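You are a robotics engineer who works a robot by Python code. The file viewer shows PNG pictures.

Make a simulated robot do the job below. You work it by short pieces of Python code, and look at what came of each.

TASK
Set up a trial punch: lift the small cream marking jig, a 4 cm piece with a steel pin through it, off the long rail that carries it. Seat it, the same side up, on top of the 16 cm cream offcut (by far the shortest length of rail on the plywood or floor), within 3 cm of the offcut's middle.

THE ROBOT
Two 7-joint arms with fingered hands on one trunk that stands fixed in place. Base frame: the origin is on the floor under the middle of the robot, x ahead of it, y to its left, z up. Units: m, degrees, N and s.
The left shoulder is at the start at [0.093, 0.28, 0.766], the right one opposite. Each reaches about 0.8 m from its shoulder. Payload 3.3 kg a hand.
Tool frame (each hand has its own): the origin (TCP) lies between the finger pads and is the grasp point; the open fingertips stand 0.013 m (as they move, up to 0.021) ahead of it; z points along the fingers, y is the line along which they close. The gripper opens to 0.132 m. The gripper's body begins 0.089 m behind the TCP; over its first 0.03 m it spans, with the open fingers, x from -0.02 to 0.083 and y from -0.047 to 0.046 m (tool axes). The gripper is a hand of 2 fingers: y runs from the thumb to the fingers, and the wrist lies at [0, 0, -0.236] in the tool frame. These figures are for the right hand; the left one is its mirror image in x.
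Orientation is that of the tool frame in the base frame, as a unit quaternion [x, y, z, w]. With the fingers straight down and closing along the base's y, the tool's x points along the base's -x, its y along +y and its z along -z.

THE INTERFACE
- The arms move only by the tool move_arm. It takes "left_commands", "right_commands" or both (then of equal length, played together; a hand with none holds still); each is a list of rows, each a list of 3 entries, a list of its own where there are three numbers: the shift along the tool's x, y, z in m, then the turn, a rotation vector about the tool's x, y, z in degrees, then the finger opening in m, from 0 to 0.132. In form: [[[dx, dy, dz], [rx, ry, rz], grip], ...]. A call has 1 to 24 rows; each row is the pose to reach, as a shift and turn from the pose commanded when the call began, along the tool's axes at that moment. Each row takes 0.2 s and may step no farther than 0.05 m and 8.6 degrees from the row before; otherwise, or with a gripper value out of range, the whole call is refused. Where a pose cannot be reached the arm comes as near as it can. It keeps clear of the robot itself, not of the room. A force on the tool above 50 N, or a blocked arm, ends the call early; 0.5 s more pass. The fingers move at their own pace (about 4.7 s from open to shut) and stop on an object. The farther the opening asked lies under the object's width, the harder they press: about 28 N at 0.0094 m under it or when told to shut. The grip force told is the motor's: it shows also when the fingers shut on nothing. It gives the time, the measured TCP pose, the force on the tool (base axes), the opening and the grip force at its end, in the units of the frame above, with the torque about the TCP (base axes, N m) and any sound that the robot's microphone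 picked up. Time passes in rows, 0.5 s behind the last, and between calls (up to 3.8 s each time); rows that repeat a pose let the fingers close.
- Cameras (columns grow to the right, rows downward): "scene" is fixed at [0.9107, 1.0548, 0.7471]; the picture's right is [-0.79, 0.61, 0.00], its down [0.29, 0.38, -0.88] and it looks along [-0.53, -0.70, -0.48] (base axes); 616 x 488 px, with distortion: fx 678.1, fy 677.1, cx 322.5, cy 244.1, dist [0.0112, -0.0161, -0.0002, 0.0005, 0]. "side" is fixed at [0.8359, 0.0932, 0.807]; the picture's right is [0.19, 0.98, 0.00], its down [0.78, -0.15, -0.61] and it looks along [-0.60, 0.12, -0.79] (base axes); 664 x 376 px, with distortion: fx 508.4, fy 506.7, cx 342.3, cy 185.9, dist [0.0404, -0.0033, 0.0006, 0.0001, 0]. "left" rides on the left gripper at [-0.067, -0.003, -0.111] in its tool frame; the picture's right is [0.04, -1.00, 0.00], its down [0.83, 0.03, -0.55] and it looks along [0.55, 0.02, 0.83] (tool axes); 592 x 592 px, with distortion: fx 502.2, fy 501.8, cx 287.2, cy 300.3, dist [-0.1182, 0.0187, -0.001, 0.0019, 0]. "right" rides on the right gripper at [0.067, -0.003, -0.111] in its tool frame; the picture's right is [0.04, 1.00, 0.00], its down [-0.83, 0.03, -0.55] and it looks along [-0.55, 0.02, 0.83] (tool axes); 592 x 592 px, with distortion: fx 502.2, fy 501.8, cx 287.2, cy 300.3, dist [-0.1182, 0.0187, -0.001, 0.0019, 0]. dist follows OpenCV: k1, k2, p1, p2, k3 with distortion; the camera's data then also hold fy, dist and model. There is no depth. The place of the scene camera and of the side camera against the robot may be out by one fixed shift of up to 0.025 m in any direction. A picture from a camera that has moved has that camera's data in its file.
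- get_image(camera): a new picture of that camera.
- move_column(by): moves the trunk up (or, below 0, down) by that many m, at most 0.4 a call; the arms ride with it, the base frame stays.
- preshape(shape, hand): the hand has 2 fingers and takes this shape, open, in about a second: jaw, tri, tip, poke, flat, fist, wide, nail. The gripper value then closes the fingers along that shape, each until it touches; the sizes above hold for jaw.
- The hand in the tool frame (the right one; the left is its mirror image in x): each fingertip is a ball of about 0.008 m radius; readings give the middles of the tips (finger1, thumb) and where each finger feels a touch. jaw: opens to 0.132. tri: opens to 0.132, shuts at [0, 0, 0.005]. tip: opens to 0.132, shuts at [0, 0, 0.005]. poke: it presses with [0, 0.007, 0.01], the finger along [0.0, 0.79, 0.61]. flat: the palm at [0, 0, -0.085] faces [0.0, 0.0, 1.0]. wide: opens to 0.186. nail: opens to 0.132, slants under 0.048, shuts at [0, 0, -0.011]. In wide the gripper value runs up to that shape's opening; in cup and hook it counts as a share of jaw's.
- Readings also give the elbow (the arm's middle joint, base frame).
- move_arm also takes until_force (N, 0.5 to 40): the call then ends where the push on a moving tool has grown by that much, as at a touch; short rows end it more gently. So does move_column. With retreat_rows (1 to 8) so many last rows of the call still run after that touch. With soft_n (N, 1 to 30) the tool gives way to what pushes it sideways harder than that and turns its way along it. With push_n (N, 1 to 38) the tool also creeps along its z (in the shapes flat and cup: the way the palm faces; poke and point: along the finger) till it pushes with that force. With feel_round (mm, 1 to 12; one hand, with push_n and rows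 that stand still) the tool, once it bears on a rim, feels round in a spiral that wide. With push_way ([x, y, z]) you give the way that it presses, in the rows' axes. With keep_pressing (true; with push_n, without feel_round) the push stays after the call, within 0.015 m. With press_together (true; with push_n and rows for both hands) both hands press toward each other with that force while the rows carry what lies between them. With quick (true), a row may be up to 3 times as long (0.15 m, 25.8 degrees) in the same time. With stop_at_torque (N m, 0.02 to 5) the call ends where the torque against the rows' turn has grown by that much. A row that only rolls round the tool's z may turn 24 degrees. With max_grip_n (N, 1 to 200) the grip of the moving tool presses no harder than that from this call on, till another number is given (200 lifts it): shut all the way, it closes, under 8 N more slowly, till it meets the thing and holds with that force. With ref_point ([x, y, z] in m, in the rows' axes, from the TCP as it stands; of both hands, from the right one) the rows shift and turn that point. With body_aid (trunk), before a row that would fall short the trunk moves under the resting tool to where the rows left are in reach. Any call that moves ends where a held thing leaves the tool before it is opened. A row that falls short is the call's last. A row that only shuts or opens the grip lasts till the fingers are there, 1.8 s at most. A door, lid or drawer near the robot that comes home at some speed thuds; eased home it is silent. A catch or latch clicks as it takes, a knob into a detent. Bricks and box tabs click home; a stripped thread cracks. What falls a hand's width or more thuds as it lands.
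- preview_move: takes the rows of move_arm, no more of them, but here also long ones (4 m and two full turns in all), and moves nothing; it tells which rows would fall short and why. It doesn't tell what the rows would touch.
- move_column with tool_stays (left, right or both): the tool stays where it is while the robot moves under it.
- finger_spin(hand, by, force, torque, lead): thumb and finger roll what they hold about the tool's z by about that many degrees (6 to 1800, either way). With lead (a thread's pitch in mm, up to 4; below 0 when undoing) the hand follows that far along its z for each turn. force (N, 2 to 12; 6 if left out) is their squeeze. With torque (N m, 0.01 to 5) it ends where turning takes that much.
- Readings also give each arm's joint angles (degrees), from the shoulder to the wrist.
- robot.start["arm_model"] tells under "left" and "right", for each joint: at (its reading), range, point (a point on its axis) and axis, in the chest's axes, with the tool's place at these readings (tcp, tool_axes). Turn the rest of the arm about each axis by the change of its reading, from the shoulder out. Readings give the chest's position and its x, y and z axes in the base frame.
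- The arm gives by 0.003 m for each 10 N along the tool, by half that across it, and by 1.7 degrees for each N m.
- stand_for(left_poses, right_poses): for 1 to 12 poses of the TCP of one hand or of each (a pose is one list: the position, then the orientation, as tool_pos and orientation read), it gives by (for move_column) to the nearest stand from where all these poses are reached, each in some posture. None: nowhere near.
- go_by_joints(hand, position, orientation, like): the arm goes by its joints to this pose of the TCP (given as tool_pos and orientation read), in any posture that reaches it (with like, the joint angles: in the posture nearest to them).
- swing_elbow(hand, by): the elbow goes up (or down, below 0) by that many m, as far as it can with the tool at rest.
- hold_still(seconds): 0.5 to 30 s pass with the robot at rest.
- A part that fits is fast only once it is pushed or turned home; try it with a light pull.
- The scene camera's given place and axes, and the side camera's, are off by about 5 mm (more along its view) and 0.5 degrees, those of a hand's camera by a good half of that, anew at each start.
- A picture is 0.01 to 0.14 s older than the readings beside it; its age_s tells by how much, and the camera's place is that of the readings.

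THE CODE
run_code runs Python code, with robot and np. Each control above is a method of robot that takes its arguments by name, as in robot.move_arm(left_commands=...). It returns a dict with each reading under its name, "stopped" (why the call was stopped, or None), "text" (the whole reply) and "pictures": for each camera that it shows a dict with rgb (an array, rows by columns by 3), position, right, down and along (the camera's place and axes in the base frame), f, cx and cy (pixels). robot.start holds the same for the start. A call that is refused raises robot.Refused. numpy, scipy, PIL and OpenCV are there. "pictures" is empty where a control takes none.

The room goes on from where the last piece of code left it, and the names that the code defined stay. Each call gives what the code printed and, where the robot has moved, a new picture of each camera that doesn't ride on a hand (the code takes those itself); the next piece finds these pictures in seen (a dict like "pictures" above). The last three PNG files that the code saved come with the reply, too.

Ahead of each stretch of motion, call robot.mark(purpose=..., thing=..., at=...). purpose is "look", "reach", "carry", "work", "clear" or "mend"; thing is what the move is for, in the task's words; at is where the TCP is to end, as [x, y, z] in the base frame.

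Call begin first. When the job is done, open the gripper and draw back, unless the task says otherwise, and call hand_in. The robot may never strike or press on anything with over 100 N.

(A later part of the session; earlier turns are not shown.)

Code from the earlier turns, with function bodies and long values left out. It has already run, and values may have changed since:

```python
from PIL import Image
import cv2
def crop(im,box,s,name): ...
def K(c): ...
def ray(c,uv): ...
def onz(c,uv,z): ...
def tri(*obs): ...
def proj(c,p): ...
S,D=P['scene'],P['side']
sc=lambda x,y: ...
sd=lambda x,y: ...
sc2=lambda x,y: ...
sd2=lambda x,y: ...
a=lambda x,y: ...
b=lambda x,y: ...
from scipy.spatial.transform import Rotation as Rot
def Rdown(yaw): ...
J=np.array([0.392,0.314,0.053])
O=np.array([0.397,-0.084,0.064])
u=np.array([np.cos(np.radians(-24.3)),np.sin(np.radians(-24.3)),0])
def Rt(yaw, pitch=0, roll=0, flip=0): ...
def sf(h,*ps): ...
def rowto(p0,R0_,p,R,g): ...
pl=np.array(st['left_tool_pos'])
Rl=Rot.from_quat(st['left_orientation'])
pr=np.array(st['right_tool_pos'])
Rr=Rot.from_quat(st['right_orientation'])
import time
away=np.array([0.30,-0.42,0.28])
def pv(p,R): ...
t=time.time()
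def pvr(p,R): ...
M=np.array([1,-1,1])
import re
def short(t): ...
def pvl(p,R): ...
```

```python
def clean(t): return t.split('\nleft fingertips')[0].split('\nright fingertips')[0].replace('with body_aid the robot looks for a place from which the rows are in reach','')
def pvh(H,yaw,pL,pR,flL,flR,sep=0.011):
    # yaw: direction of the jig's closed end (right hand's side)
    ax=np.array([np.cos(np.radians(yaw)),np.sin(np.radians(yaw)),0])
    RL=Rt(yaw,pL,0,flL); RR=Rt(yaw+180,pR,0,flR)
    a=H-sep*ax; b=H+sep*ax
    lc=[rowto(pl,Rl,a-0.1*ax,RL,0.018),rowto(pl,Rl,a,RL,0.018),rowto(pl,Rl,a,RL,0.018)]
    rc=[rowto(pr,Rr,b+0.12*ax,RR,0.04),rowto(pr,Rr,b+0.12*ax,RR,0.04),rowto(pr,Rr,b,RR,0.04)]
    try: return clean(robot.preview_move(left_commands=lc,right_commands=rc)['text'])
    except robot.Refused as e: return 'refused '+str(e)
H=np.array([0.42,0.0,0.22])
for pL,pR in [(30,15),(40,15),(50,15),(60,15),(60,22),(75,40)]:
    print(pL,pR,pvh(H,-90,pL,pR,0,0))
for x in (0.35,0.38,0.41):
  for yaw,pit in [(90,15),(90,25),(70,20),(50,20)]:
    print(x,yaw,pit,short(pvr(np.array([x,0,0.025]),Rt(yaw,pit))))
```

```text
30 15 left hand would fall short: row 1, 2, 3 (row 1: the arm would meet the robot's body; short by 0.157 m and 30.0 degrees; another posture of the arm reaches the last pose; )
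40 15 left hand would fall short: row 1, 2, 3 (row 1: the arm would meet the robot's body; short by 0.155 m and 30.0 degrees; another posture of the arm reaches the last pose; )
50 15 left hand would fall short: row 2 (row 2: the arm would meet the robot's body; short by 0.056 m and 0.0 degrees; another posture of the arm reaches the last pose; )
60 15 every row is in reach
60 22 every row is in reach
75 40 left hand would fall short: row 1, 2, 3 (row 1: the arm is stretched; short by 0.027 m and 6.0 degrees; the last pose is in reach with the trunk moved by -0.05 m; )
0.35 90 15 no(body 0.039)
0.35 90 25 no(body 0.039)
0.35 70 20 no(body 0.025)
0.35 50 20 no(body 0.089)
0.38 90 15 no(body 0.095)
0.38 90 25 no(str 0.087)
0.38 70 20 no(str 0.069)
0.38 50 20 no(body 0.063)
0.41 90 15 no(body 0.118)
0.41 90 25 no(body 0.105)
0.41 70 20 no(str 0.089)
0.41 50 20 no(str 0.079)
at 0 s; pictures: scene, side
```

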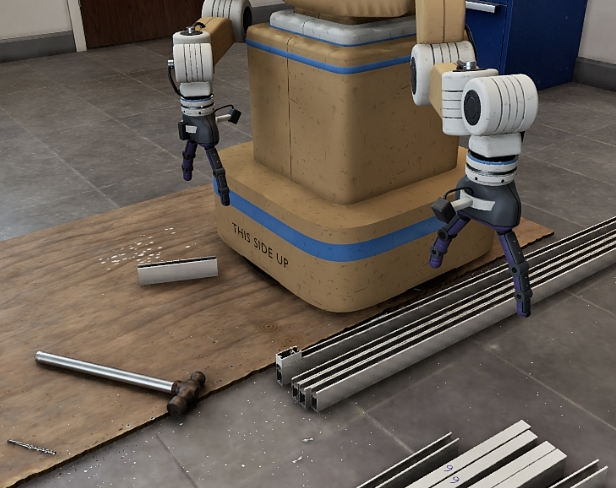

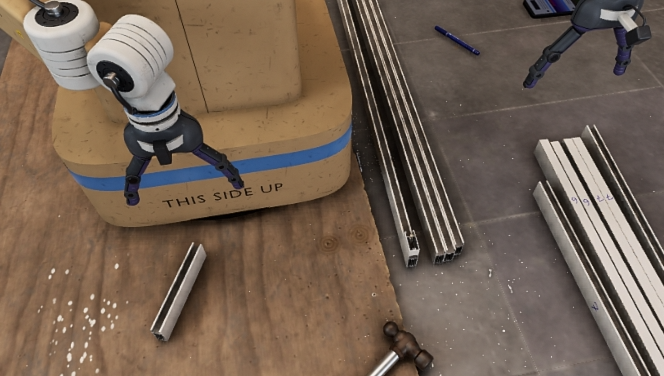

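```python
crop(S['rgb'],(415,130,555,330),5,'a.png')
crop(D['rgb'],(100,70,260,220),6,'b.png')
crop(S['rgb'],(160,80,260,215),7,'c.png')
for H in ([0.42,0.05,0.24],):
  for pL,pR in [(60,10),(60,0),(60,-10),(60,-20),(60,-40),(45,25),(45,15),(45,5),(35,25),(30,30)]:
    print(H,pL,pR,pvh(np.array(H),-90,pL,pR,0,0))
```

```text
[0.42, 0.05, 0.24] 60 10 left hand would fall short: row 2 (row 2: the arm would meet the robot's body; short by 0.011 m and 0.0 degrees; another posture of the arm reaches the last pose; )
[0.42, 0.05, 0.24] 60 0 left hand would fall short: row 2 (row 2: the arm would meet the robot's body; short by 0.011 m and 0.0 degrees; another posture of the arm reaches the last pose; )
right hand would fall short: row 3 (row 3: the arm would meet the robot's body; short by 0.049 m and 0.0 degrees; no clear posture reaches the last pose from here; it does with the tool turned by [0.0, -15.0, 0.0] degrees about the base axes; )
[0.42, 0.05, 0.24] 60 -10 left hand would fall short: row 2 (row 2: the arm would meet the robot's body; short by 0.011 m and 0.0 degrees; another posture of the arm reaches the last pose; )
right hand would fall short: row 3 (row 3: the arm would meet the robot's body; short by 0.088 m and 0.0 degrees; no clear posture reaches the last pose from here; it does with the tool turned by [30.0, 0.0, 0.0] degrees about the base axes; )
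[0.42, 0.05, 0.24] 60 -20 left hand would fall short: row 2 (row 2: the arm would meet the robot's body; short by 0.011 m and 0.0 degrees; another posture of the arm reaches the last pose; )
right hand would fall short: row 1, 2, 3 (row 1: the arm would meet the robot's body; short by 0.039 m and 39.0 degrees; no clear posture reaches the last pose from here; it does with the tool turned by [30.0, 0.0, 0.0] degrees about the base axes; )
[0.42, 0.05, 0.24] 60 -40 left hand would fall short: row 2 (row 2: the arm would meet the robot's body; short by 0.011 m and 0.0 degrees; another posture of the arm reaches the last pose; )
right hand would fall short: row 1, 2, 3 (row 1: the arm would meet the robot's body; short by 0.07 m and 74.0 degrees; no clear posture reaches the last pose from here; )
[0.42, 0.05, 0.24] 45 25 left hand would fall short: row 2 (row 2: the arm would meet the robot's body; short by 0.062 m and 0.0 degrees; another posture of the arm reaches the last pose; )
[0.42, 0.05, 0.24] 45 15 left hand would fall short: row 2 (row 2: the arm would meet the robot's body; short by 0.062 m and 0.0 degrees; another posture of the arm reaches the last pose; )
[0.42, 0.05, 0.24] 45 5 left hand would fall short: row 2 (row 2: the arm would meet the robot's body; short by 0.062 m and 0.0 degrees; another posture of the arm reaches the last pose; )
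right hand would fall short: row 3 (row 3: the arm would meet the robot's body; short by 0.03 m and 0.0 degrees; the last pose is in reach with the trunk moved by -0.05 m; )
[0.42, 0.05, 0.24] 35 25 left hand would fall short: row 1, 2, 3 (row 1: the arm would meet the robot's body; short by 0.085 m and 18.0 degrees; another posture of the arm reaches the last pose; )
[0.42, 0.05, 0.24] 30 30 left hand would fall short: row 1, 2, 3 (row 1: the arm would meet the robot's body; short by 0.077 m and 17.0 degrees; another posture of the arm reaches the last pose; )
at 0 s; pictures: scene, side, a.png, b.png, c.png
```

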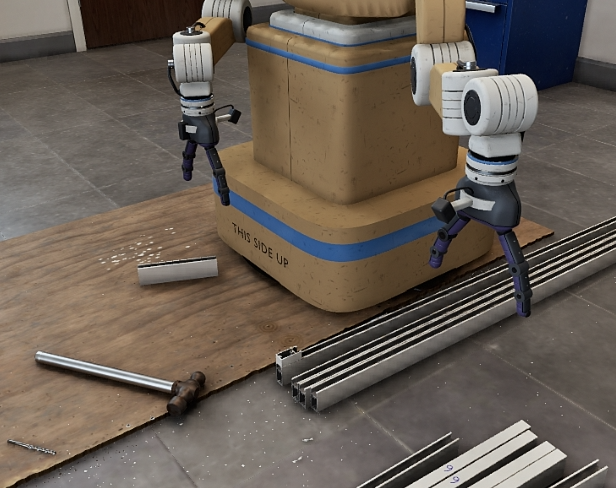

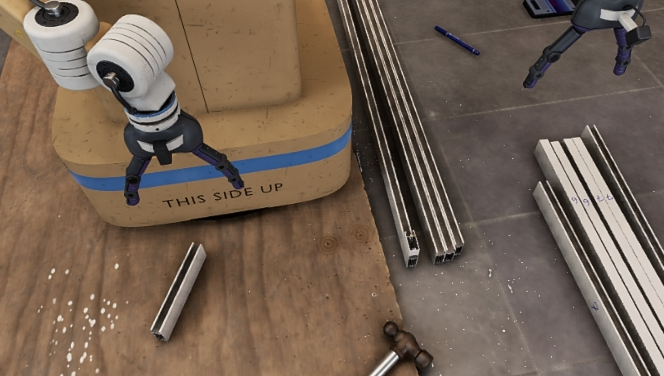

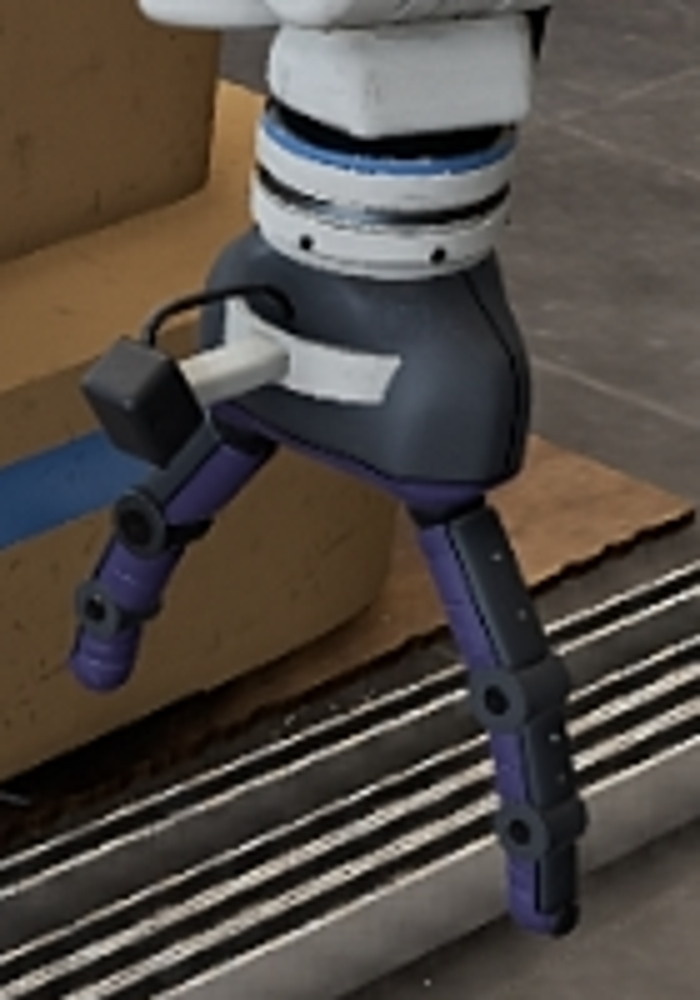

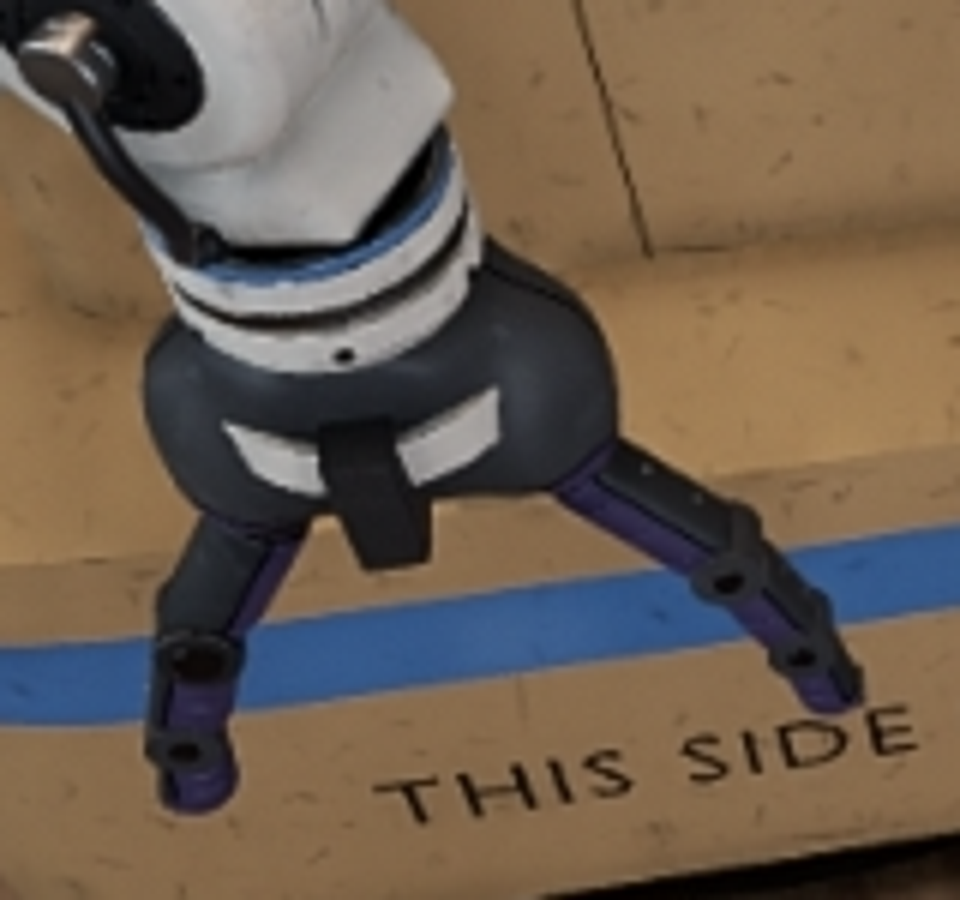

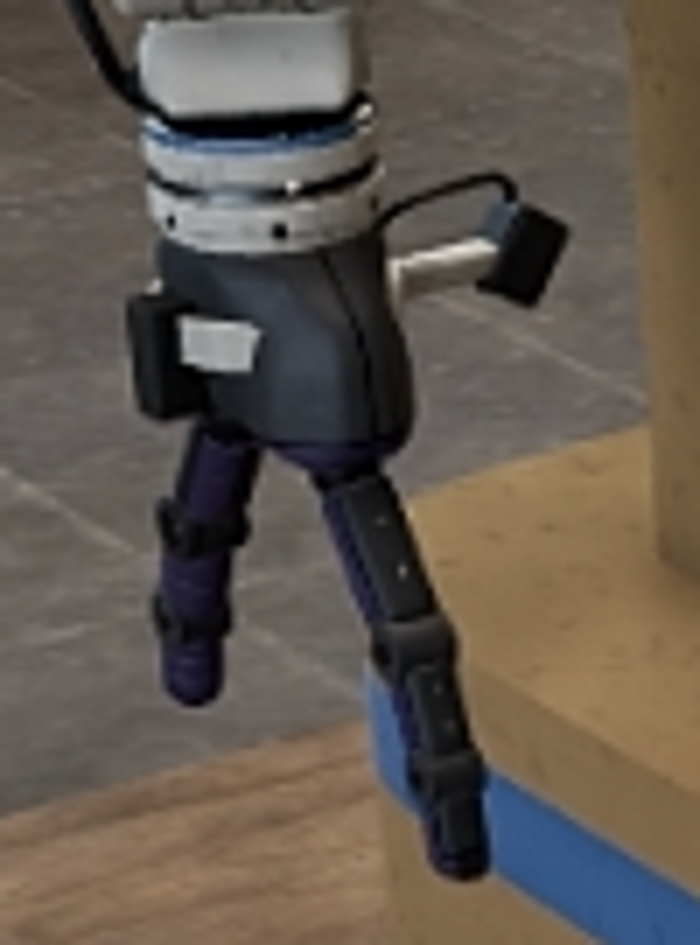

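```python
robot.mark(purpose='reach',thing='small cream marking jig',at=[0.278,0.581,0.228])
r=robot.move_column(by=-0.053,tool_stays='right')
print(r['text']); st=r
pl=np.array(st['left_tool_pos']);Rl=Rot.from_quat(st['left_orientation'])
pr=np.array(st['right_tool_pos']);Rr=Rot.from_quat(st['right_orientation'])
```

```text
time_s: 0.9
left_tool_pos: [0.2781, 0.5809, 0.2728]
left_orientation: [0.001, 1.0, 0.0, -0.001]
left_contact_force: [0.3, -0.6, 0.2]
left_ft_torque: [0.0, -0.01, -0.01]
left_width: 0.1322
left_grasp_force: 0.1
left_shape: jaw
left_fingertips: [[-0.0004, 0.0739, 0.0053], [0.0003, -0.075, 0.0053]]
left_joint angles: [25.5, 11.0, 52.7, 91.9, 15.5, -103.4, 21.5]
left_elbow: [0.13, 0.36, 0.476]
right_tool_pos: [0.3444, -0.0334, 0.2239]
right_orientation: [-0.001, 1.0, -0.002, -0.001]
right_contact_force: [0.0, -0.4, 0.5]
right_ft_torque: [0.03, 0.01, -0.01]
right_width: 0.132
right_grasp_force: 0.0
right_shape: jaw
right_fingertips: [[-0.0001, 0.074, 0.0051], [0.0, -0.0744, 0.0053]]
right_joint angles: [29.3, -7.7, -39.1, 82.2, -21.5, -93.1, -28.8]
right_elbow: [0.1582, -0.2223, 0.4744]
right hand out of reach, approached as far as the arm can: row 1
trunk travel left (down, up): [-0.044, 0.717]
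chest position: [0.0803, 0.0004, 0.7637]
chest axes: [[0.9285, -0.0006, -0.3714], [0.0, 1.0, -0.0016], [0.3714, 0.0015, 0.9285]]
at 1 s; pictures: scene, side
```

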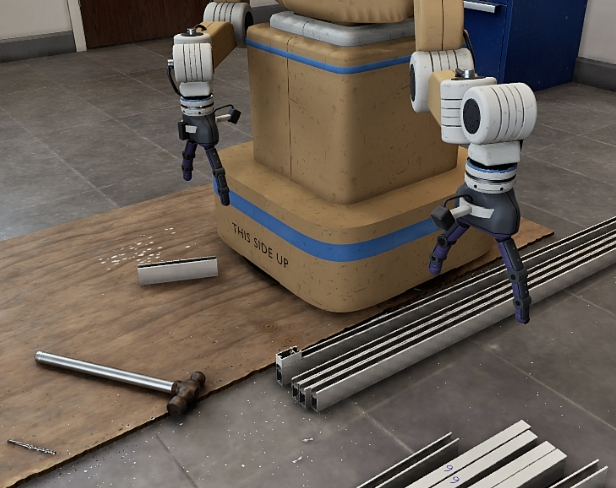

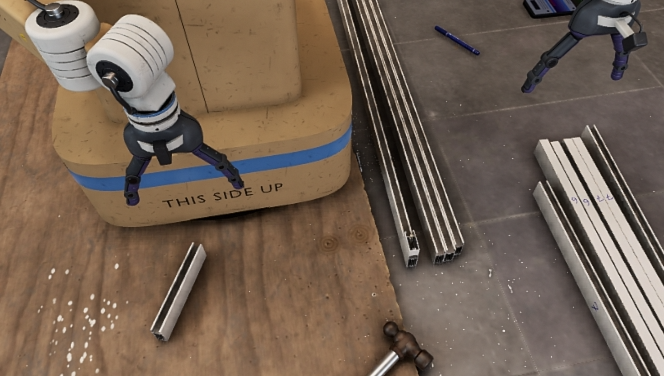

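```python
robot.mark(purpose='reach',thing='small cream marking jig',at=[0.278,0.581,0.229])
r=robot.move_column(by=-0.043)
print(r['text']); st=r
pl=np.array(st['left_tool_pos']);Rl=Rot.from_quat(st['left_orientation'])
pr=np.array(st['right_tool_pos']);Rr=Rot.from_quat(st['right_orientation'])
```

```text
time_s: 2.0
left_tool_pos: [0.2779, 0.5811, 0.2293]
left_orientation: [0.0, 1.0, 0.001, 0.0]
left_contact_force: [-0.7, 1.0, -0.2]
left_ft_torque: [0.02, -0.03, -0.03]
left_width: 0.1322
left_grasp_force: 0.1
left_shape: jaw
left_fingertips: [[-0.0004, 0.0739, 0.0053], [0.0003, -0.075, 0.0053]]
left_joint angles: [27.4, 10.8, 52.3, 93.7, 20.9, -104.2, 16.8]
left_elbow: [0.1354, 0.3564, 0.43]
right_tool_pos: [0.3444, -0.0337, 0.1823]
right_orientation: [0.0, 1.0, -0.001, 0.0]
right_contact_force: [0.0, -0.1, -1.4]
right_ft_torque: [0.0, 0.02, -0.02]
right_width: 0.132
right_grasp_force: 0.0
right_shape: jaw
right_fingertips: [[-0.0001, 0.074, 0.0051], [0.0, -0.0744, 0.0053]]
right_joint angles: [31.3, -7.0, -39.6, 84.8, -24.3, -94.0, -25.6]
right_elbow: [0.1616, -0.2264, 0.4275]
trunk travel left (down, up): [-0.001, 0.76]
chest position: [0.0924, 0.0014, 0.72]
chest axes: [[0.9025, -0.0006, -0.4308], [0.0, 1.0, -0.0015], [0.4308, 0.0014, 0.9025]]
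at 2 s; pictures: scene, side
```

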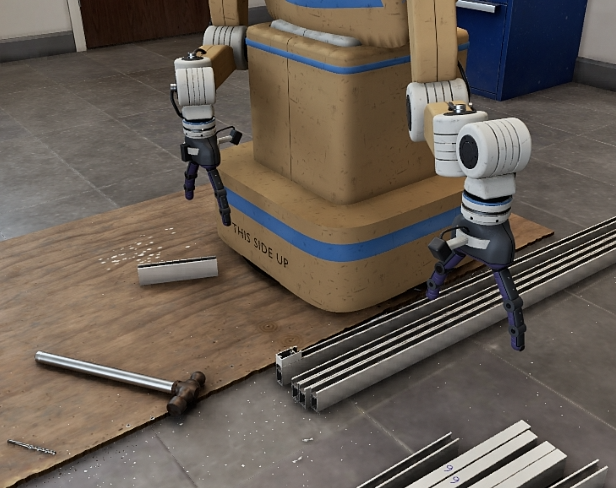

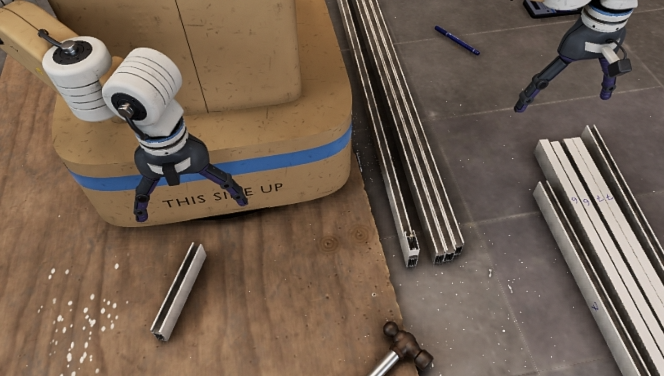

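```python
R1=robot.get_image(camera='right')['pictures']['right']
Image.fromarray(R1['rgb']).save('c.png')
for fl in (0,):
  for d in (-0.012,0,0.01):
    print('right side grip flip',fl,'d',d,[(pit,short(pvr(O+d*u,Rt(-24.3,pit,0,fl)))) for pit in (0,8,12,15,18,22,26,30)])
for fl in (0,179,-179):
  print('left side',fl,[(pit,short(pvl(J-[0.015,0,0],Rt(0,pit,0,fl)))) for pit in (20,30,35,40,45,50,55,60)])
for x in (0.35,0.38):
  for yaw,pit in [(90,15),(90,25),(70,20),(50,20)]:
    print(x,yaw,pit,short(pvr(np.array([x,0,0.025]),Rt(yaw,pit))))
```

```text
right side grip flip 0 d -0.012 [(0, 'OK'), (8, 'OK'), (12, 'no(body 0.036)'), (15, 'no(body 0.048)'), (18, 'no(body 0.057)'), (22, 'no(body 0.067)'), (26, 'no(body 0.075)'), (30, 'no(body 0.084)')]
right side grip flip 0 d 0 [(0, 'OK'), (8, 'OK'), (12, 'OK'), (15, 'OK'), (18, 'degrees; another posture of the arm reaches the last pose; )'), (22, 'no(body 0.061)'), (26, 'no(body 0.073)'), (30, 'no(body 0.083)')]
right side grip flip 0 d 0.01 [(0, 'OK'), (8, 'OK'), (12, 'OK'), (15, 'OK'), (18, 'OK'), (22, 'OK'), (26, 'no(body 0.065)'), (30, 'no(body 0.079)')]
left side 0 [(20, 'OK'), (30, 'degrees; another posture of the arm reaches the last pose; )'), (35, 'degrees; another posture of the arm reaches the last pose; )'), (40, 'degrees; another posture of the arm reaches the last pose; )'), (45, 'degrees; another posture of the arm reaches the last pose; )'), (50, 'degrees; another posture of the arm reaches the last pose; )'), (55, 'degrees; another posture of the arm reaches the last pose; )'), (60, 'degrees; another posture of the arm reaches the last pose; )')]
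left side 179 [(20, 'degrees; another posture of the arm reaches the last pose; )'), (30, 'degrees; another posture of the arm reaches the last pose; )'), (35, 'degrees; another posture of the arm reaches the last pose; )'), (40, 'degrees; another posture of the arm reaches the last pose; )'), (45, 'degrees; another posture of the arm reaches the last pose; )'), (50, 'degrees; another posture of the arm reaches the last pose; )'), (55, 'degrees; another posture of the arm reaches the last pose; )'), (60, 'degrees; another posture of the arm reaches the last pose; )')]
left side -179 [(20, 'OK'), (30, 'OK'), (35, 'OK'), (40, 'OK'), (45, 'OK'), (50, 'OK'), (55, 'OK'), (60, 'OK')]
0.35 90 15 no(body 0.024)
0.35 90 25 no(body 0.024)
0.35 70 20 no(body 0.015)
0.35 50 20 no(body 0.091)
0.38 90 15 no(body 0.027)
0.38 90 25 no(str 0.023)
0.38 70 20 no(str 0.006)
0.38 50 20 OK
at 2 s; pictures: scene, side, c.png
```

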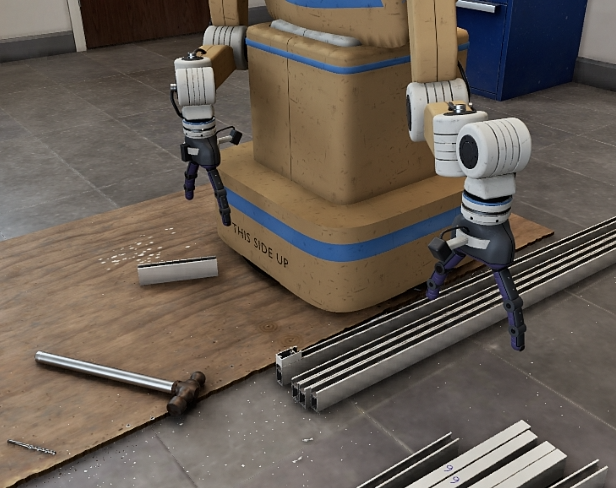

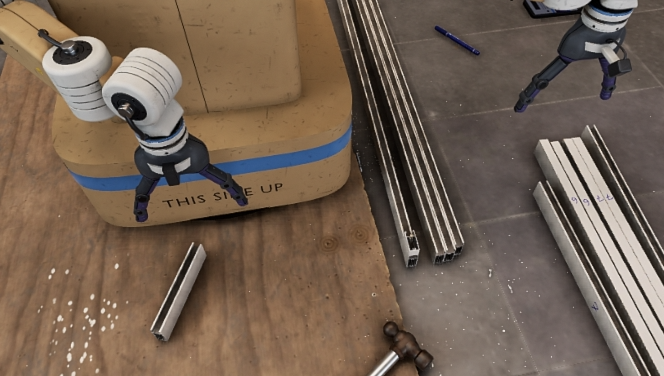

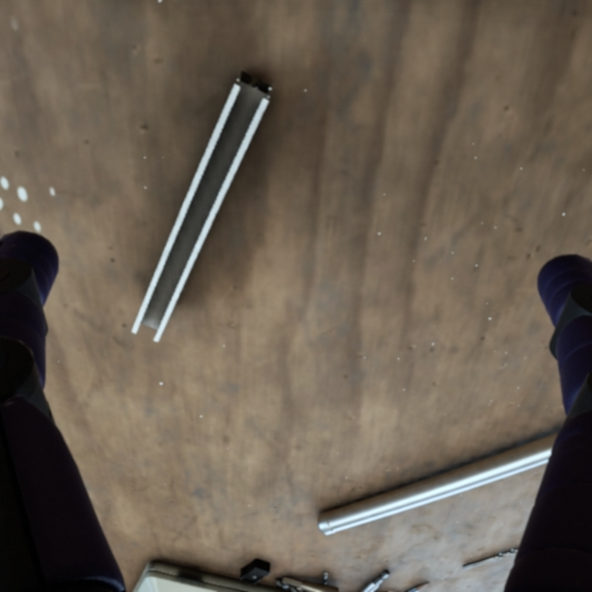

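```python
def pvfull(H,yaw,pL,pR,tilt=0,sep=0.011,place=True):
    H=np.array(H)
    ax=np.array([np.cos(np.radians(yaw)),np.sin(np.radians(yaw)),0])
    RP=Rt(0,pL,0,-179.9)
    RL=Rt(yaw,pL-tilt,0,180); RR=Rt(yaw+180,pR+tilt,0,0)
    a=H-sep*ax-RL.apply([0,0,0.005]); b=H+sep*ax-RR.apply([0,0,0.005])
    Jg=J-[0.013,0,0]
    Ls=[((pl+Jg+[0,0,0.1])/2,Rt(0,pL/2,0,-90),0.08),(Jg+[0,0,0.08],RP,0.04),(Jg,RP,0.018),(Jg+[0,0,0.08],RP,0.018),(a,RL,0.018),(a,RL,0.018),(a,RL,0.018),(a-RL.apply([0,0,0.06]),RL,0.04),(a-0.2*ax+[0,0,0.03],RL,0.04),(a-0.2*ax+[0,0,0.03],RL,0.04)]
    pre=b-RR.apply([0,0,0.04])+0.04*ax
    RO=Rt(-24.3,pR)
    Rs=[(pr,Rr,0.132)]*4+[(pre,RR,0.04),(b,RR,0.04),(b,RR,0.018),(b,RR,0.018),(O-0.008*u+[0,0,0.05],RO,0.018),(O-0.008*u,RO,0.018)]
    lc=[rowto(pl,Rl,*x) for x in Ls]; rc=[rowto(pr,Rr,*x) for x in Rs]
    try: return clean(robot.preview_move(left_commands=lc,right_commands=rc)['text'])
    except robot.Refused as e: return 'refused '+str(e)
for H in ([0.42,0.0,0.2],[0.46,0.0,0.2],[0.45,-0.04,0.2],[0.48,0.0,0.26],[0.45,0.04,0.24]):
  for yaw in (-70,-90,-110):
    print(H,yaw,pvfull(H,yaw,40,10))
```

```text
[0.42, 0.0, 0.2] -70 left hand would fall short: row 2, 5, 6, 7, 8, 9, 10 (row 2: the arm would meet the robot's body; short by 0.14 m and 85.0 degrees; another posture of the arm reaches the last pose; )
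right hand would fall short: row 5, 6, 7, 8, 9 (row 5: the arm would meet the robot's body; short by 0.056 m and 53.0 degrees; another posture of the arm reaches the last pose; )
[0.42, 0.0, 0.2] -90 left hand would fall short: row 2, 5, 6, 7, 8, 9, 10 (row 2: the arm would meet the robot's body; short by 0.14 m and 85.0 degrees; another posture of the arm reaches the last pose; )
right hand would fall short: row 6, 7, 8, 9, 10 (row 6: the arm would meet the robot's body; short by 0.06 m and 2.0 degrees; another posture of the arm reaches the last pose; )
[0.42, 0.0, 0.2] -110 left hand would fall short: row 2, 5, 6, 7, 8, 9 (row 2: the arm would meet the robot's body; short by 0.14 m and 85.0 degrees; another posture of the arm reaches the last pose; )
right hand would fall short: row 6, 7, 8, 9 (row 6: the arm would meet the robot's body; short by 0.06 m and 0.0 degrees; another posture of the arm reaches the last pose; )
[0.46, 0.0, 0.2] -70 left hand would fall short: row 2, 5, 6, 7, 8, 9, 10 (row 2: the arm would meet the robot's body; short by 0.14 m and 85.0 degrees; another posture of the arm reaches the last pose; )
[0.46, 0.0, 0.2] -90 left hand would fall short: row 2, 5, 6, 7, 8, 9, 10 (row 2: the arm would meet the robot's body; short by 0.14 m and 85.0 degrees; another posture of the arm reaches the last pose; )
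right hand would fall short: row 5, 6, 7, 8, 9, 10 (row 5: the arm would meet the robot's body; short by 0.054 m and 37.0 degrees; another posture of the arm reaches the last pose; )
[0.46, 0.0, 0.2] -110 left hand would fall short: row 2, 5 (row 2: the arm would meet the robot's body; short by 0.14 m and 85.0 degrees; no clear posture reaches the last pose from here; it does with the tool turned by [-4.0, -11.0, 10.0] degrees about the base axes; )
right hand would fall short: row 5, 6, 7, 8, 9 (row 5: the arm would meet the robot's body; short by 0.015 m and 9.0 degrees; another posture of the arm reaches the last pose; )
[0.45, -0.04, 0.2] -70 left hand would fall short: row 2, 5, 6, 7, 8, 9, 10 (row 2: the arm would meet the robot's body; short by 0.14 m and 85.0 degrees; another posture of the arm reaches the last pose; )
right hand would fall short: row 5, 6, 7, 8, 9, 10 (row 5: the arm would meet the robot's body; short by 0.06 m and 43.0 degrees; another posture of the arm reaches the last pose; )
[0.45, -0.04, 0.2] -90 left hand would fall short: row 2, 5, 6, 7, 8, 9, 10 (row 2: the arm would meet the robot's body; short by 0.14 m and 85.0 degrees; another posture of the arm reaches the last pose; )
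right hand would fall short: row 5, 6, 7, 8, 9, 10 (row 5: the arm would meet the robot's body; short by 0.03 m and 20.0 degrees; another posture of the arm reaches the last pose; )
[0.45, -0.04, 0.2] -110 left hand would fall short: row 2, 5, 6, 7, 8, 9 (row 2: the arm would meet the robot's body; short by 0.14 m and 85.0 degrees; another posture of the arm reaches the last pose; )
right hand would fall short: row 6, 7, 8, 9 (row 6: the arm would meet the robot's body; short by 0.052 m and 0.0 degrees; another posture of the arm reaches the last pose; )
[0.48, 0.0, 0.26] -70 left hand would fall short: row 2, 5, 6, 7, 8, 9, 10 (row 2: the arm would meet the robot's body; short by 0.14 m and 85.0 degrees; another posture of the arm reaches the last pose; )
right hand would fall short: row 5, 6, 7, 8, 9, 10 (row 5: the arm would meet the robot's body; short by 0.108 m and 60.0 degrees; another posture of the arm reaches the last pose; )
[0.48, 0.0, 0.26] -90 left hand would fall short: row 2, 5, 6, 7, 8, 9, 10 (row 2: the arm would meet the robot's body; short by 0.14 m and 85.0 degrees; another posture of the arm reaches the last pose; )
right hand would fall short: row 5, 6, 7, 8, 9, 10 (row 5: the arm would meet the robot's body; short by 0.062 m and 30.0 degrees; another posture of the arm reaches the last pose; )
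[0.48, 0.0, 0.26] -110 left hand would fall short: row 2, 5, 6, 7, 8, 9 (row 2: the arm would meet the robot's body; short by 0.14 m and 85.0 degrees; another posture of the arm reaches the last pose; )
right hand would fall short: row 6, 7, 8, 9 (row 6: the arm would meet the robot's body; short by 0.06 m and 0.0 degrees; another posture of the arm reaches the last pose; )
[0.45, 0.04, 0.24] -70 left hand would fall short: row 2, 5, 6, 7, 8, 9, 10 (row 2: the arm would meet the robot's body; short by 0.14 m and 85.0 degrees; another posture of the arm reaches the last pose; )
right hand would fall short: row 5, 6, 7, 8, 9, 10 (row 5: the arm would meet the robot's body; short by 0.107 m and 72.0 degrees; another posture of the arm reaches the last pose; )
[0.45, 0.04, 0.24] -90 left hand would fall short: row 2, 5, 6, 7, 8, 9, 10 (row 2: the arm would meet the robot's body; short by 0.14 m and 85.0 degrees; another posture of the arm reaches the last pose; )
right hand would fall short: row 5, 6, 7, 8, 9 (row 5: the arm would meet the robot's body; short by 0.069 m and 43.0 degrees; another posture of the arm reaches the last pose; )
[0.45, 0.04, 0.24] -110 left hand would fall short: row 2, 5, 6, 7, 8, 9 (row 2: the arm would meet the robot's body; short by 0.14 m and 85.0 degrees; another posture of the arm reaches the last pose; )
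right hand would fall short: row 5, 6, 7, 8, 9, 10 (row 5: the arm would meet the robot's body; short by 0.03 m and 16.0 degrees; another posture of the arm reaches the last pose; )
at 2 s; pictures: scene, side
```

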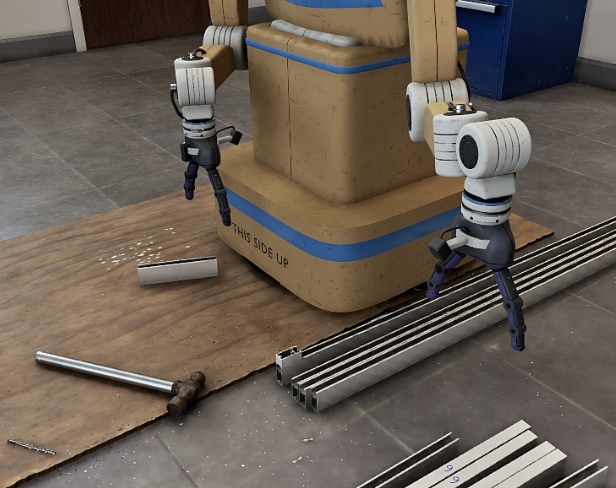

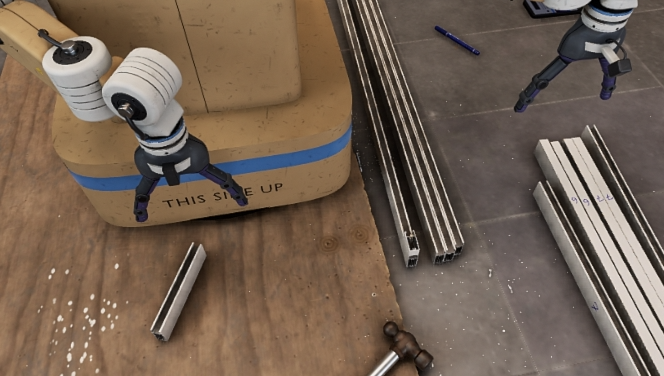

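```python
from scipy.optimize import least_squares
AM=robot.start['arm_model']
Cp=np.array(st['chest position']);CA=np.array(st['chest axes']).T
def fk(h,q):
    m=AM[h];Rm=np.eye(3);t=np.zeros(3);pts=[]
    for i in range(7):
        p=np.array(m['point'][i]);ax=np.array(m['axis'][i]);ax=ax/np.linalg.norm(ax)
        pts.append(Cp+CA@(Rm@p+t))
        Ri=cv2.Rodrigues(ax*np.radians(q[i]-m['at'][i]))[0]
        t=t+Rm@(p-Ri@p);Rm=Rm@Ri
    return Cp+CA@(Rm@np.array(m['tcp'])+t),CA@Rm@np.array(m['tool_axes']).T,np.array(pts)
for h in ('left','right'):
    p,Rm,pts=fk(h,st[h+'_joint angles']);print(p.round(4),Rot.from_matrix(Rm).as_quat().round(3));print(pts.round(3))
def ik(h,p,R,q0,w=0.0005,fix=None):
    rg=np.array(AM[h]['range']);Rm0=R.as_matrix()
    def f(q):
        a,Rm,_=fk(h,q)
        e=[(a-p)*10,cv2.Rodrigues(Rm@Rm0.T)[0].ravel()*2,w*np.radians(q-q0)*10]
        if fix: e.append([np.radians(q[fix[0]]-fix[1])])
        return np.concatenate(e)
    s=least_squares(f,np.clip(q0,rg[:,0]+.1,rg[:,1]-.1),bounds=(rg[:,0],rg[:,1]))
    return s.x,np.linalg.norm(s.fun[:6])
ql=np.array(st['left_joint angles']);qr=np.array(st['right_joint angles'])
def fam(h,p,R,q7s=(-100,100)):
    for q3 in range(-90,91,30):
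        best=None
        for q7 in q7s:
            q,e=ik(h,np.array(p),R,np.array([30,10,q3,60,0,-40,q7],float),fix=(2,q3))
            if best is None or e<best[1]:best=(q,e)
        q,e=best
        if e<0.005: print('  ',q.round(0),'elbow',fk(h,q)[2][3].round(3),'wrist',fk(h,q)[2][5].round(3))
for pit in (30,40,50):
  print('pick',pit);fam('left',J-[0.013,0,0],Rt(0,pit,0,180))
print('above');fam('left',J+[-0.013,0,0.08],Rt(0,40,0,180))
print('hand L');fam('left',[0.45,0.015,0.2],Rt(-90,40,0,180))
print('hand R');fam('right',[0.45,-0.015,0.2],Rt(90,10,0,0))
print('place');fam('right',O,Rt(-24.3,10,0,0))
sh=np.array([-0.013,0.015,0.007])
print('T',tri((S,(234,224)),(D,(166,199))),'P',tri((S,(288,266)),(D,(281,183))))
print('column seam',tri((S,(291,178)),(D,(208,112))))
```

```text
[0.2775 0.5811 0.2302] [-0.     1.     0.001  0.002]
[[0.108 0.214 0.711]
 [0.108 0.28  0.711]
 [0.111 0.297 0.625]
 [0.135 0.357 0.43 ]
 [0.257 0.515 0.449]
 [0.277 0.58  0.467]
 [0.277 0.581 0.412]]
[ 0.3433 -0.034   0.1821] [0.001 1.    0.001 0.002]
[[ 0.108 -0.214  0.711]
 [ 0.108 -0.28   0.711]
 [ 0.117 -0.269  0.625]
 [ 0.159 -0.227  0.428]
 [ 0.312 -0.098  0.413]
 [ 0.342 -0.034  0.418]
 [ 0.343 -0.034  0.363]]
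pick 30
   [ 42.  39. -90.  74.  17. -34.  -9.] elbow [0.176 0.442 0.477] wrist [0.261 0.314 0.258]
   [ 25.  35. -60.  74.  12. -30. -31.] elbow [0.123 0.428 0.459] wrist [0.261 0.314 0.258]
   [ 13.  24. -30.  75.   5. -27. -55.] elbow [0.074 0.385 0.44 ] wrist [0.261 0.314 0.258]
   [  8.   6.   0.  75.  -4. -27. -84.] elbow [0.05  0.309 0.426] wrist [0.261 0.314 0.258]
   [  13.  -13.   30.   74.  -13.  -31. -114.] elbow [0.069 0.229 0.426] wrist [0.261 0.314 0.258]
pick 40
   [ 35.  34. -90.  66.  35. -26. -17.] elbow [0.149 0.422 0.459] wrist [0.227 0.314 0.234]
   [ 21.  30. -60.  67.  27. -18. -37.] elbow [0.101 0.407 0.448] wrist [0.227 0.314 0.234]
   [ 10.  20. -30.  69.  14. -12. -60.] elbow [0.059 0.369 0.437] wrist [0.227 0.314 0.234]
   [  6.   5.   0.  69.  -3. -10. -85.] elbow [0.039 0.306 0.428] wrist [0.227 0.314 0.234]
   [  10.  -11.   30.   68.  -19.  -14. -111.] elbow [0.056 0.241 0.426] wrist [0.227 0.314 0.234]
   [  21.  -21.   60.   66.  -31.  -22. -135.] elbow [0.099 0.197 0.431] wrist [0.227 0.314 0.234]
pick 50
   [ 30.  26. -90.  49.  48. -16. -17.] elbow [0.128 0.382 0.438] wrist [0.198 0.314 0.205]
   [ 19.  23. -60.  53.  38.  -2. -37.] elbow [0.092 0.373 0.434] wrist [0.198 0.314 0.205]
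   [ 11.  16. -30.  57.  21.   6. -60.] elbow [0.059 0.347 0.43 ] wrist [0.198 0.314 0.205]
   [  7.   4.   0.  59.  -2.   9. -86.] elbow [0.044 0.303 0.427] wrist [0.198 0.314 0.205]
   [  11.   -7.   30.   57.  -24.    5. -112.] elbow [0.058 0.258 0.424] wrist [0.198 0.314 0.205]
   [  19.  -15.   60.   52.  -41.   -5. -136.] elbow [0.091 0.23  0.423] wrist [0.198 0.314 0.205]
   [  29.  -18.   90.   48.  -50.  -20. -158.] elbow [0.128 0.218 0.426] wrist [0.198 0.314 0.205]
above
   [ 36.  48. -90.  94.  39. -39. -27.] elbow [0.147 0.477 0.498] wrist [0.227 0.314 0.314]
   [ 17.  43. -60.  95.  30. -33. -41.] elbow [0.089 0.462 0.482] wrist [0.227 0.314 0.314]
   [  2.  30. -30.  96.  17. -29. -59.] elbow [0.028 0.414 0.463] wrist [0.227 0.314 0.314]
   [ -4.   7.   0.  96.  -3. -27. -82.] elbow [-0.009  0.318  0.446] wrist [0.227 0.314 0.314]
   [   2.  -17.   30.   96.  -23.  -30. -106.] elbow [0.018 0.211 0.442] wrist [0.227 0.314 0.314]
hand L
   [ 76.  18. -90.  67. -37.   3. -54.] elbow [0.331 0.342 0.532] wrist [0.45  0.167 0.381]
   [ 64.  14. -60.  62. -54. -10. -73.] elbow [0.298 0.327 0.494] wrist [0.45  0.167 0.381]
   [ 54.   6. -30.  57. -65. -29. -92.] elbow [0.268 0.295 0.467] wrist [0.45  0.167 0.381]
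   [  47.   -6.   -0.   55.  -69.  -53. -113.] elbow [0.242 0.249 0.453] wrist [0.45  0.167 0.381]
hand R
   [ 84.  -4. -90.  54. -64. -19. -40.] elbow [ 0.356 -0.234  0.563] wrist [ 0.45  -0.056  0.433]
   [ 72.  -4. -60.  50. -70. -44. -60.] elbow [ 0.327 -0.233  0.523] wrist [ 0.45  -0.056  0.433]
   [ 58.  -9. -30.  54. -64. -71. -86.] elbow [ 0.282 -0.219  0.484] wrist [ 0.45  -0.056  0.433]
place
   [ 62.  -4. -90.  42. -40. -44.  52.] elbow [ 0.28  -0.231  0.48 ] wrist [ 0.36  -0.067  0.297]
   [ 45.  -2. -60.  50. -13. -61.   5.] elbow [ 0.221 -0.245  0.444] wrist [ 0.36  -0.067  0.297]
   [ 34. -18. -30.  46.  33. -52. -61.] elbow [ 0.174 -0.176  0.446] wrist [ 0.36  -0.067  0.297]
T (array([ 0.2634, -0.109 ,  0.0838]), [0.0006, 0.0006]) P (array([0.2589, 0.0918, 0.0712]), [0.0025, 0.0025])
column seam (array([ 0.1807, -0.0099,  0.2014]), [0.0024, 0.0024])
at 2 s; pictures: none, as the robot has not moved
```

```python
def pvL(Ls):
    try: return clean(robot.preview_move(left_commands=[rowto(pl,Rl,*x) for x in Ls])['text'])
    except robot.Refused as e: return 'refused '+str(e)
Jg=J-[0.013,0,0]
for pL in (35,40):
  RP=Rt(0,pL,0,-179.9)
  tail=[(Jg,RP,0.018),(Jg+[0,0,0.05],RP,0.018),(np.array([0.45,0.22,0.17]),Rt(-45,pL,0,180),0.018),(np.array([0.47,0.14,0.2]),Rt(-70,pL,0,180),0.018)]
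  for name,head in dict(direct12=[(Jg+[0,0,0.12],RP,0.04)],direct7=[(Jg+[0,0,0.07],RP,0.04)],
     viafront=[(np.array([0.44,0.48,0.18]),Rt(0,pL/2,0,-90),0.08),(Jg+[0,0,0.07],RP,0.04)],
     viafront2=[(np.array([0.50,0.42,0.16]),Rt(0,pL*.7,0,-90),0.08),(Jg+[0,0,0.07],RP,0.04)],
     viaside=[(np.array([0.40,0.42,0.16]),Rt(0,pL*.5,20,-90),0.08),(Jg+[0,0,0.07],RP,0.04)]).items():
    print(pL,name,pvL(head+tail))
```

```text
35 direct12 left hand would fall short: row 4, 5 (row 4: the arm would meet the robot's body; short by 0.026 m and 58.0 degrees; another posture of the arm reaches the last pose; )
35 direct7 left hand would fall short: row 4, 5 (row 4: the arm would meet the robot's body; short by 0.025 m and 59.0 degrees; another posture of the arm reaches the last pose; )
35 viafront left hand would fall short: row 5, 6 (row 5: the arm would meet the robot's body; short by 0.025 m and 58.0 degrees; another posture of the arm reaches the last pose; )
35 viafront2 left hand would fall short: row 5, 6 (row 5: the arm would meet the robot's body; short by 0.025 m and 58.0 degrees; another posture of the arm reaches the last pose; )
35 viaside left hand would fall short: row 5, 6 (row 5: the arm would meet the robot's body; short by 0.025 m and 58.0 degrees; another posture of the arm reaches the last pose; )
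40 direct12 every row is in reach
40 direct7 every row is in reach
40 viafront every row is in reach
40 viafront2 every row is in reach
40 viaside every row is in reach
at 2 s; pictures: scene, side
```

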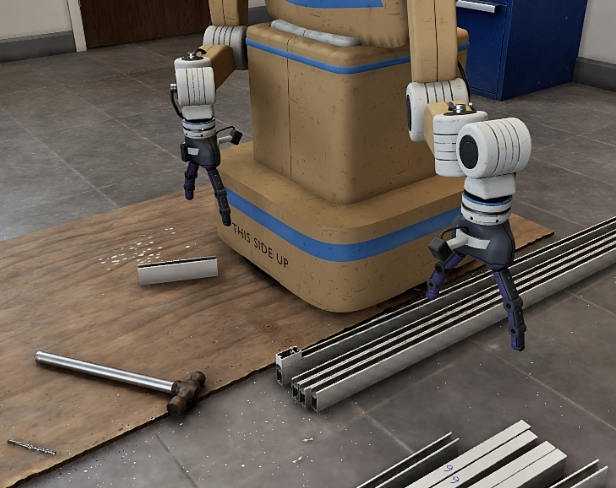

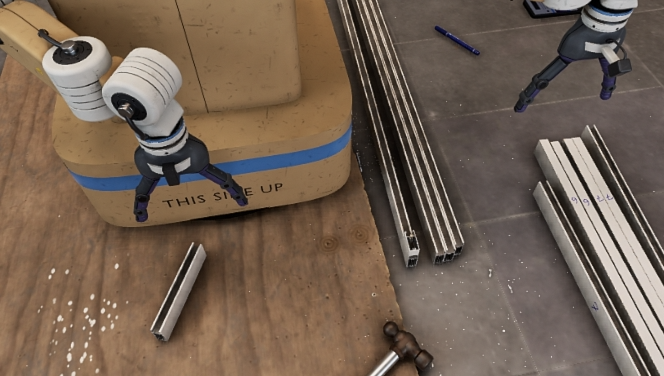

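```python
def unwrap(rows):
    prev=np.zeros(3)
    for r_ in rows:
        v=np.array(r_[1]);n=np.linalg.norm(v)
        if n>1:
            w=v*(n-360)/n
            if np.linalg.norm(w-prev)<np.linalg.norm(v-prev): v=w
        r_[1]=v.tolist();prev=v
    return rows
def pvfull(H,yaw,pL,pR,tilt=0,sep=0.011):
    H=np.array(H)
    ax=np.array([np.cos(np.radians(yaw)),np.sin(np.radians(yaw)),0])
    RP=Rt(0,pL,0,180)
    RL=Rt(yaw,pL-tilt,0,180); RR=Rt(yaw+180,pR+tilt,0,0)
    a=H-sep*ax-RL.apply([0,0,0.005]); b=H+sep*ax-RR.apply([0,0,0.005])
    up=Jg+[0,0,0.06]
    Ls=[((pl+up)/2+[0.04,0,0],Rt(0,pL/2,0,-90),0.08),(up,RP,0.04),(Jg,RP,0.018),(up,RP,0.018),((up+a)/2+[0.03,0,0.02],Rt(yaw/2,pL,0,180),0.018),(a,RL,0.018),(a,RL,0.018),(a,RL,0.018),(a-RL.apply([0,0,0.04]),RL,0.04),(a+[0,0.2,0.03],RL,0.04),(a+[0,0.25,0.03],RL,0.04),(a+[0,0.25,0.03],RL,0.04)]
    pre=b-RR.apply([0,0,0.04])+0.04*ax
    RO=Rt(-24.3,pR)
    Rs=[(pr,Rr,0.132)]*4+[((pr+pre)/2+[0,-0.03,0],Rt((yaw+180)/2,pR/2),0.08),(pre,RR,0.04),(b,RR,0.04),(b,RR,0.018),(b,RR,0.018),((b+O+[0,0,0.05])/2,Rt((yaw+156)/2,pR),0.018),(O-0.003*u+[0,0,0.05],RO,0.018),(O-0.003*u,RO,0.018)]
    lc=unwrap([rowto(pl,Rl,*x) for x in Ls]); rc=unwrap([rowto(pr,Rr,*x) for x in Rs])
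    try: return clean(robot.preview_move(left_commands=lc,right_commands=rc)['text'])
    except robot.Refused as e: return 'refused '+str(e)
for H in ([0.46,0.0,0.2],[0.46,-0.04,0.2],[0.48,0.0,0.26],[0.45,0.04,0.18]):
  for yaw in (-70,-90):
    for tilt in (0,10):
      print(H,yaw,tilt,pvfull(H,yaw,40,10,tilt))
```

```text
[0.46, 0.0, 0.2] -70 0 right hand would fall short: row 6, 7, 8, 9, 10, 11 (row 6: the arm would meet the robot's body; short by 0.05 m and 36.0 degrees; another posture of the arm reaches the last pose; )
[0.46, 0.0, 0.2] -70 10 every row is in reach
[0.46, 0.0, 0.2] -90 0 right hand would fall short: row 6, 7, 8, 9, 10, 11, 12 (row 6: the arm would meet the robot's body; short by 0.021 m and 14.0 degrees; another posture of the arm reaches the last pose; )
[0.46, 0.0, 0.2] -90 10 right hand would fall short: row 6, 7, 8, 9, 10, 11 (row 6: the arm would meet the robot's body; short by 0.043 m and 30.0 degrees; another posture of the arm reaches the last pose; )
[0.46, -0.04, 0.2] -70 0 right hand would fall short: row 6, 7, 8, 9, 10, 11, 12 (row 6: the arm would meet the robot's body; short by 0.024 m and 18.0 degrees; another posture of the arm reaches the last pose; )
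[0.46, -0.04, 0.2] -70 10 right hand would fall short: row 6, 7, 8, 9, 10, 11, 12 (row 6: the arm would meet the robot's body; short by 0.051 m and 38.0 degrees; another posture of the arm reaches the last pose; )
[0.46, -0.04, 0.2] -90 0 right hand would fall short: row 6, 7, 8, 9, 10, 11, 12 (row 6: the arm would meet the robot's body; short by 0.004 m and 2.0 degrees; another posture of the arm reaches the last pose; )
[0.46, -0.04, 0.2] -90 10 right hand would fall short: row 6, 7, 8, 9, 10, 11, 12 (row 6: the arm would meet the robot's body; short by 0.033 m and 23.0 degrees; another posture of the arm reaches the last pose; )
[0.48, 0.0, 0.26] -70 0 right hand would fall short: row 6, 7, 8, 9, 10, 11, 12 (row 6: the arm would meet the robot's body; short by 0.036 m and 20.0 degrees; another posture of the arm reaches the last pose; )
[0.48, 0.0, 0.26] -70 10 right hand would fall short: row 6, 7, 8, 9, 10, 11, 12 (row 6: the arm would meet the robot's body; short by 0.056 m and 31.0 degrees; another posture of the arm reaches the last pose; )
[0.48, 0.0, 0.26] -90 0 right hand would fall short: row 7, 8, 9, 10, 11, 12 (row 7: the arm would meet the robot's body; short by 0.061 m and 1.0 degrees; another posture of the arm reaches the last pose; )
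[0.48, 0.0, 0.26] -90 10 right hand would fall short: row 6, 7, 8, 9, 10, 11, 12 (row 6: the arm would meet the robot's body; short by 0.031 m and 17.0 degrees; another posture of the arm reaches the last pose; )
[0.45, 0.04, 0.18] -70 0 right hand would fall short: row 7, 8, 9 (row 7: the arm would meet the robot's body; short by 0.014 m and 0.0 degrees; another posture of the arm reaches the last pose; )
[0.45, 0.04, 0.18] -70 10 every row is in reach
[0.45, 0.04, 0.18] -90 0 every row is in reach
[0.45, 0.04, 0.18] -90 10 every row is in reach
at 2 s; pictures: scene, side
```

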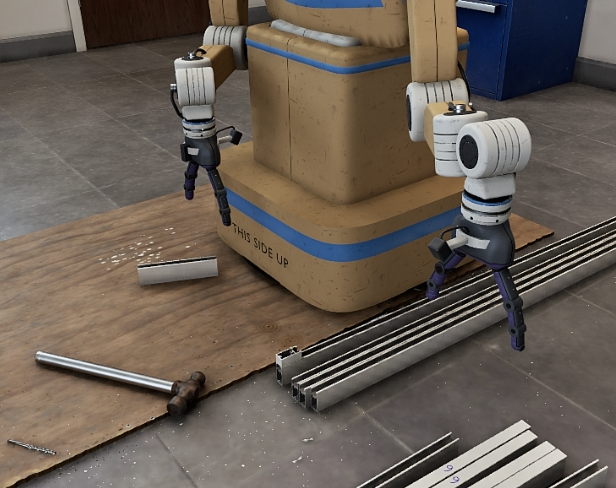

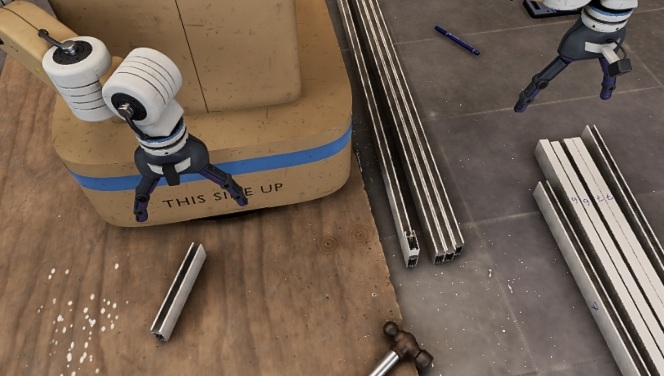

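```python
from scipy.spatial.transform import Slerp
from scipy.ndimage import map_coordinates
g=cv2.cvtColor(D['rgb'],cv2.COLOR_RGB2GRAY).astype(float)
for x in (0.37,0.3,0.2,0.1,0.0,-0.1):
    ys=np.arange(0.27,0.335,0.0005)
    uv=proj(D,np.stack([np.full_like(ys,x),ys,np.full_like(ys,0.033)],1))
    v=map_coordinates(g,[uv[:,1],uv[:,0]],order=3)
    pk=[(round(ys[i],4),int(v[i])) for i in range(1,len(ys)-1) if v[i]>v[i-1] and v[i]>v[i+1] and v[i]>130]
    print(x,pk)
def ease(n,a=0.15,b=None):
    b=a if b is None else b
    t=(np.arange(n)+.5)/n
    v=np.minimum(1,np.minimum(t/max(a,1e-6),(1-t)/max(b,1e-6)))
    s=np.cumsum(v);return s/s[-1]
cmd={'left':(pl.copy(),Rl),'right':(pr.copy(),Rr)}
def rows(h,poses): return unwrap([rowto(*cmd[h],*x) for x in poses])
def steps(h,poses):
    ps=[cmd[h]]+[x[:2] for x in poses]
    return max(np.linalg.norm(b[0]-a[0]) for a,b in zip(ps,ps[1:])),max(np.degrees((a[1].inv()*b[1]).magnitude()) for a,b in zip(ps,ps[1:]))
pre=np.array([0.365,0.314,0.103])
Ls=[]
for i,s in enumerate(ease(24,0.08)):
    p=pl+(pre-pl)*s+np.array([0.04,0,0.02])*np.sin(np.pi*s)
    Ls.append((p,Rt(0,40*s,0,-180*s),max(0.042,0.132-0.005*(i+1))))
print(steps('left',Ls));print(robot.preview_move(left_commands=rows('left',Ls))['text'])
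```

```text
0.37 [(np.float64(0.2925), 218), (np.float64(0.3075), 188)]
0.3 [(np.float64(0.2955), 220), (np.float64(0.31), 192)]
0.2 [(np.float64(0.3), 180), (np.float64(0.3145), 156)]
0.1 [(np.float64(0.303), 135), (np.float64(0.318), 147)]
0.0 [(np.float64(0.3075), 159), (np.float64(0.3215), 181)]
-0.1 [(np.float64(0.311), 213), (np.float64(0.3255), 158)]
(np.float64(0.015655344514625736), np.float64(8.349444647382576))
every row is in reach
left fingertips at the last pose, as now bent (base frame): [[0.368, 0.24, 0.099], [0.368, 0.389, 0.099]]
at 2 s; pictures: scene, side
```

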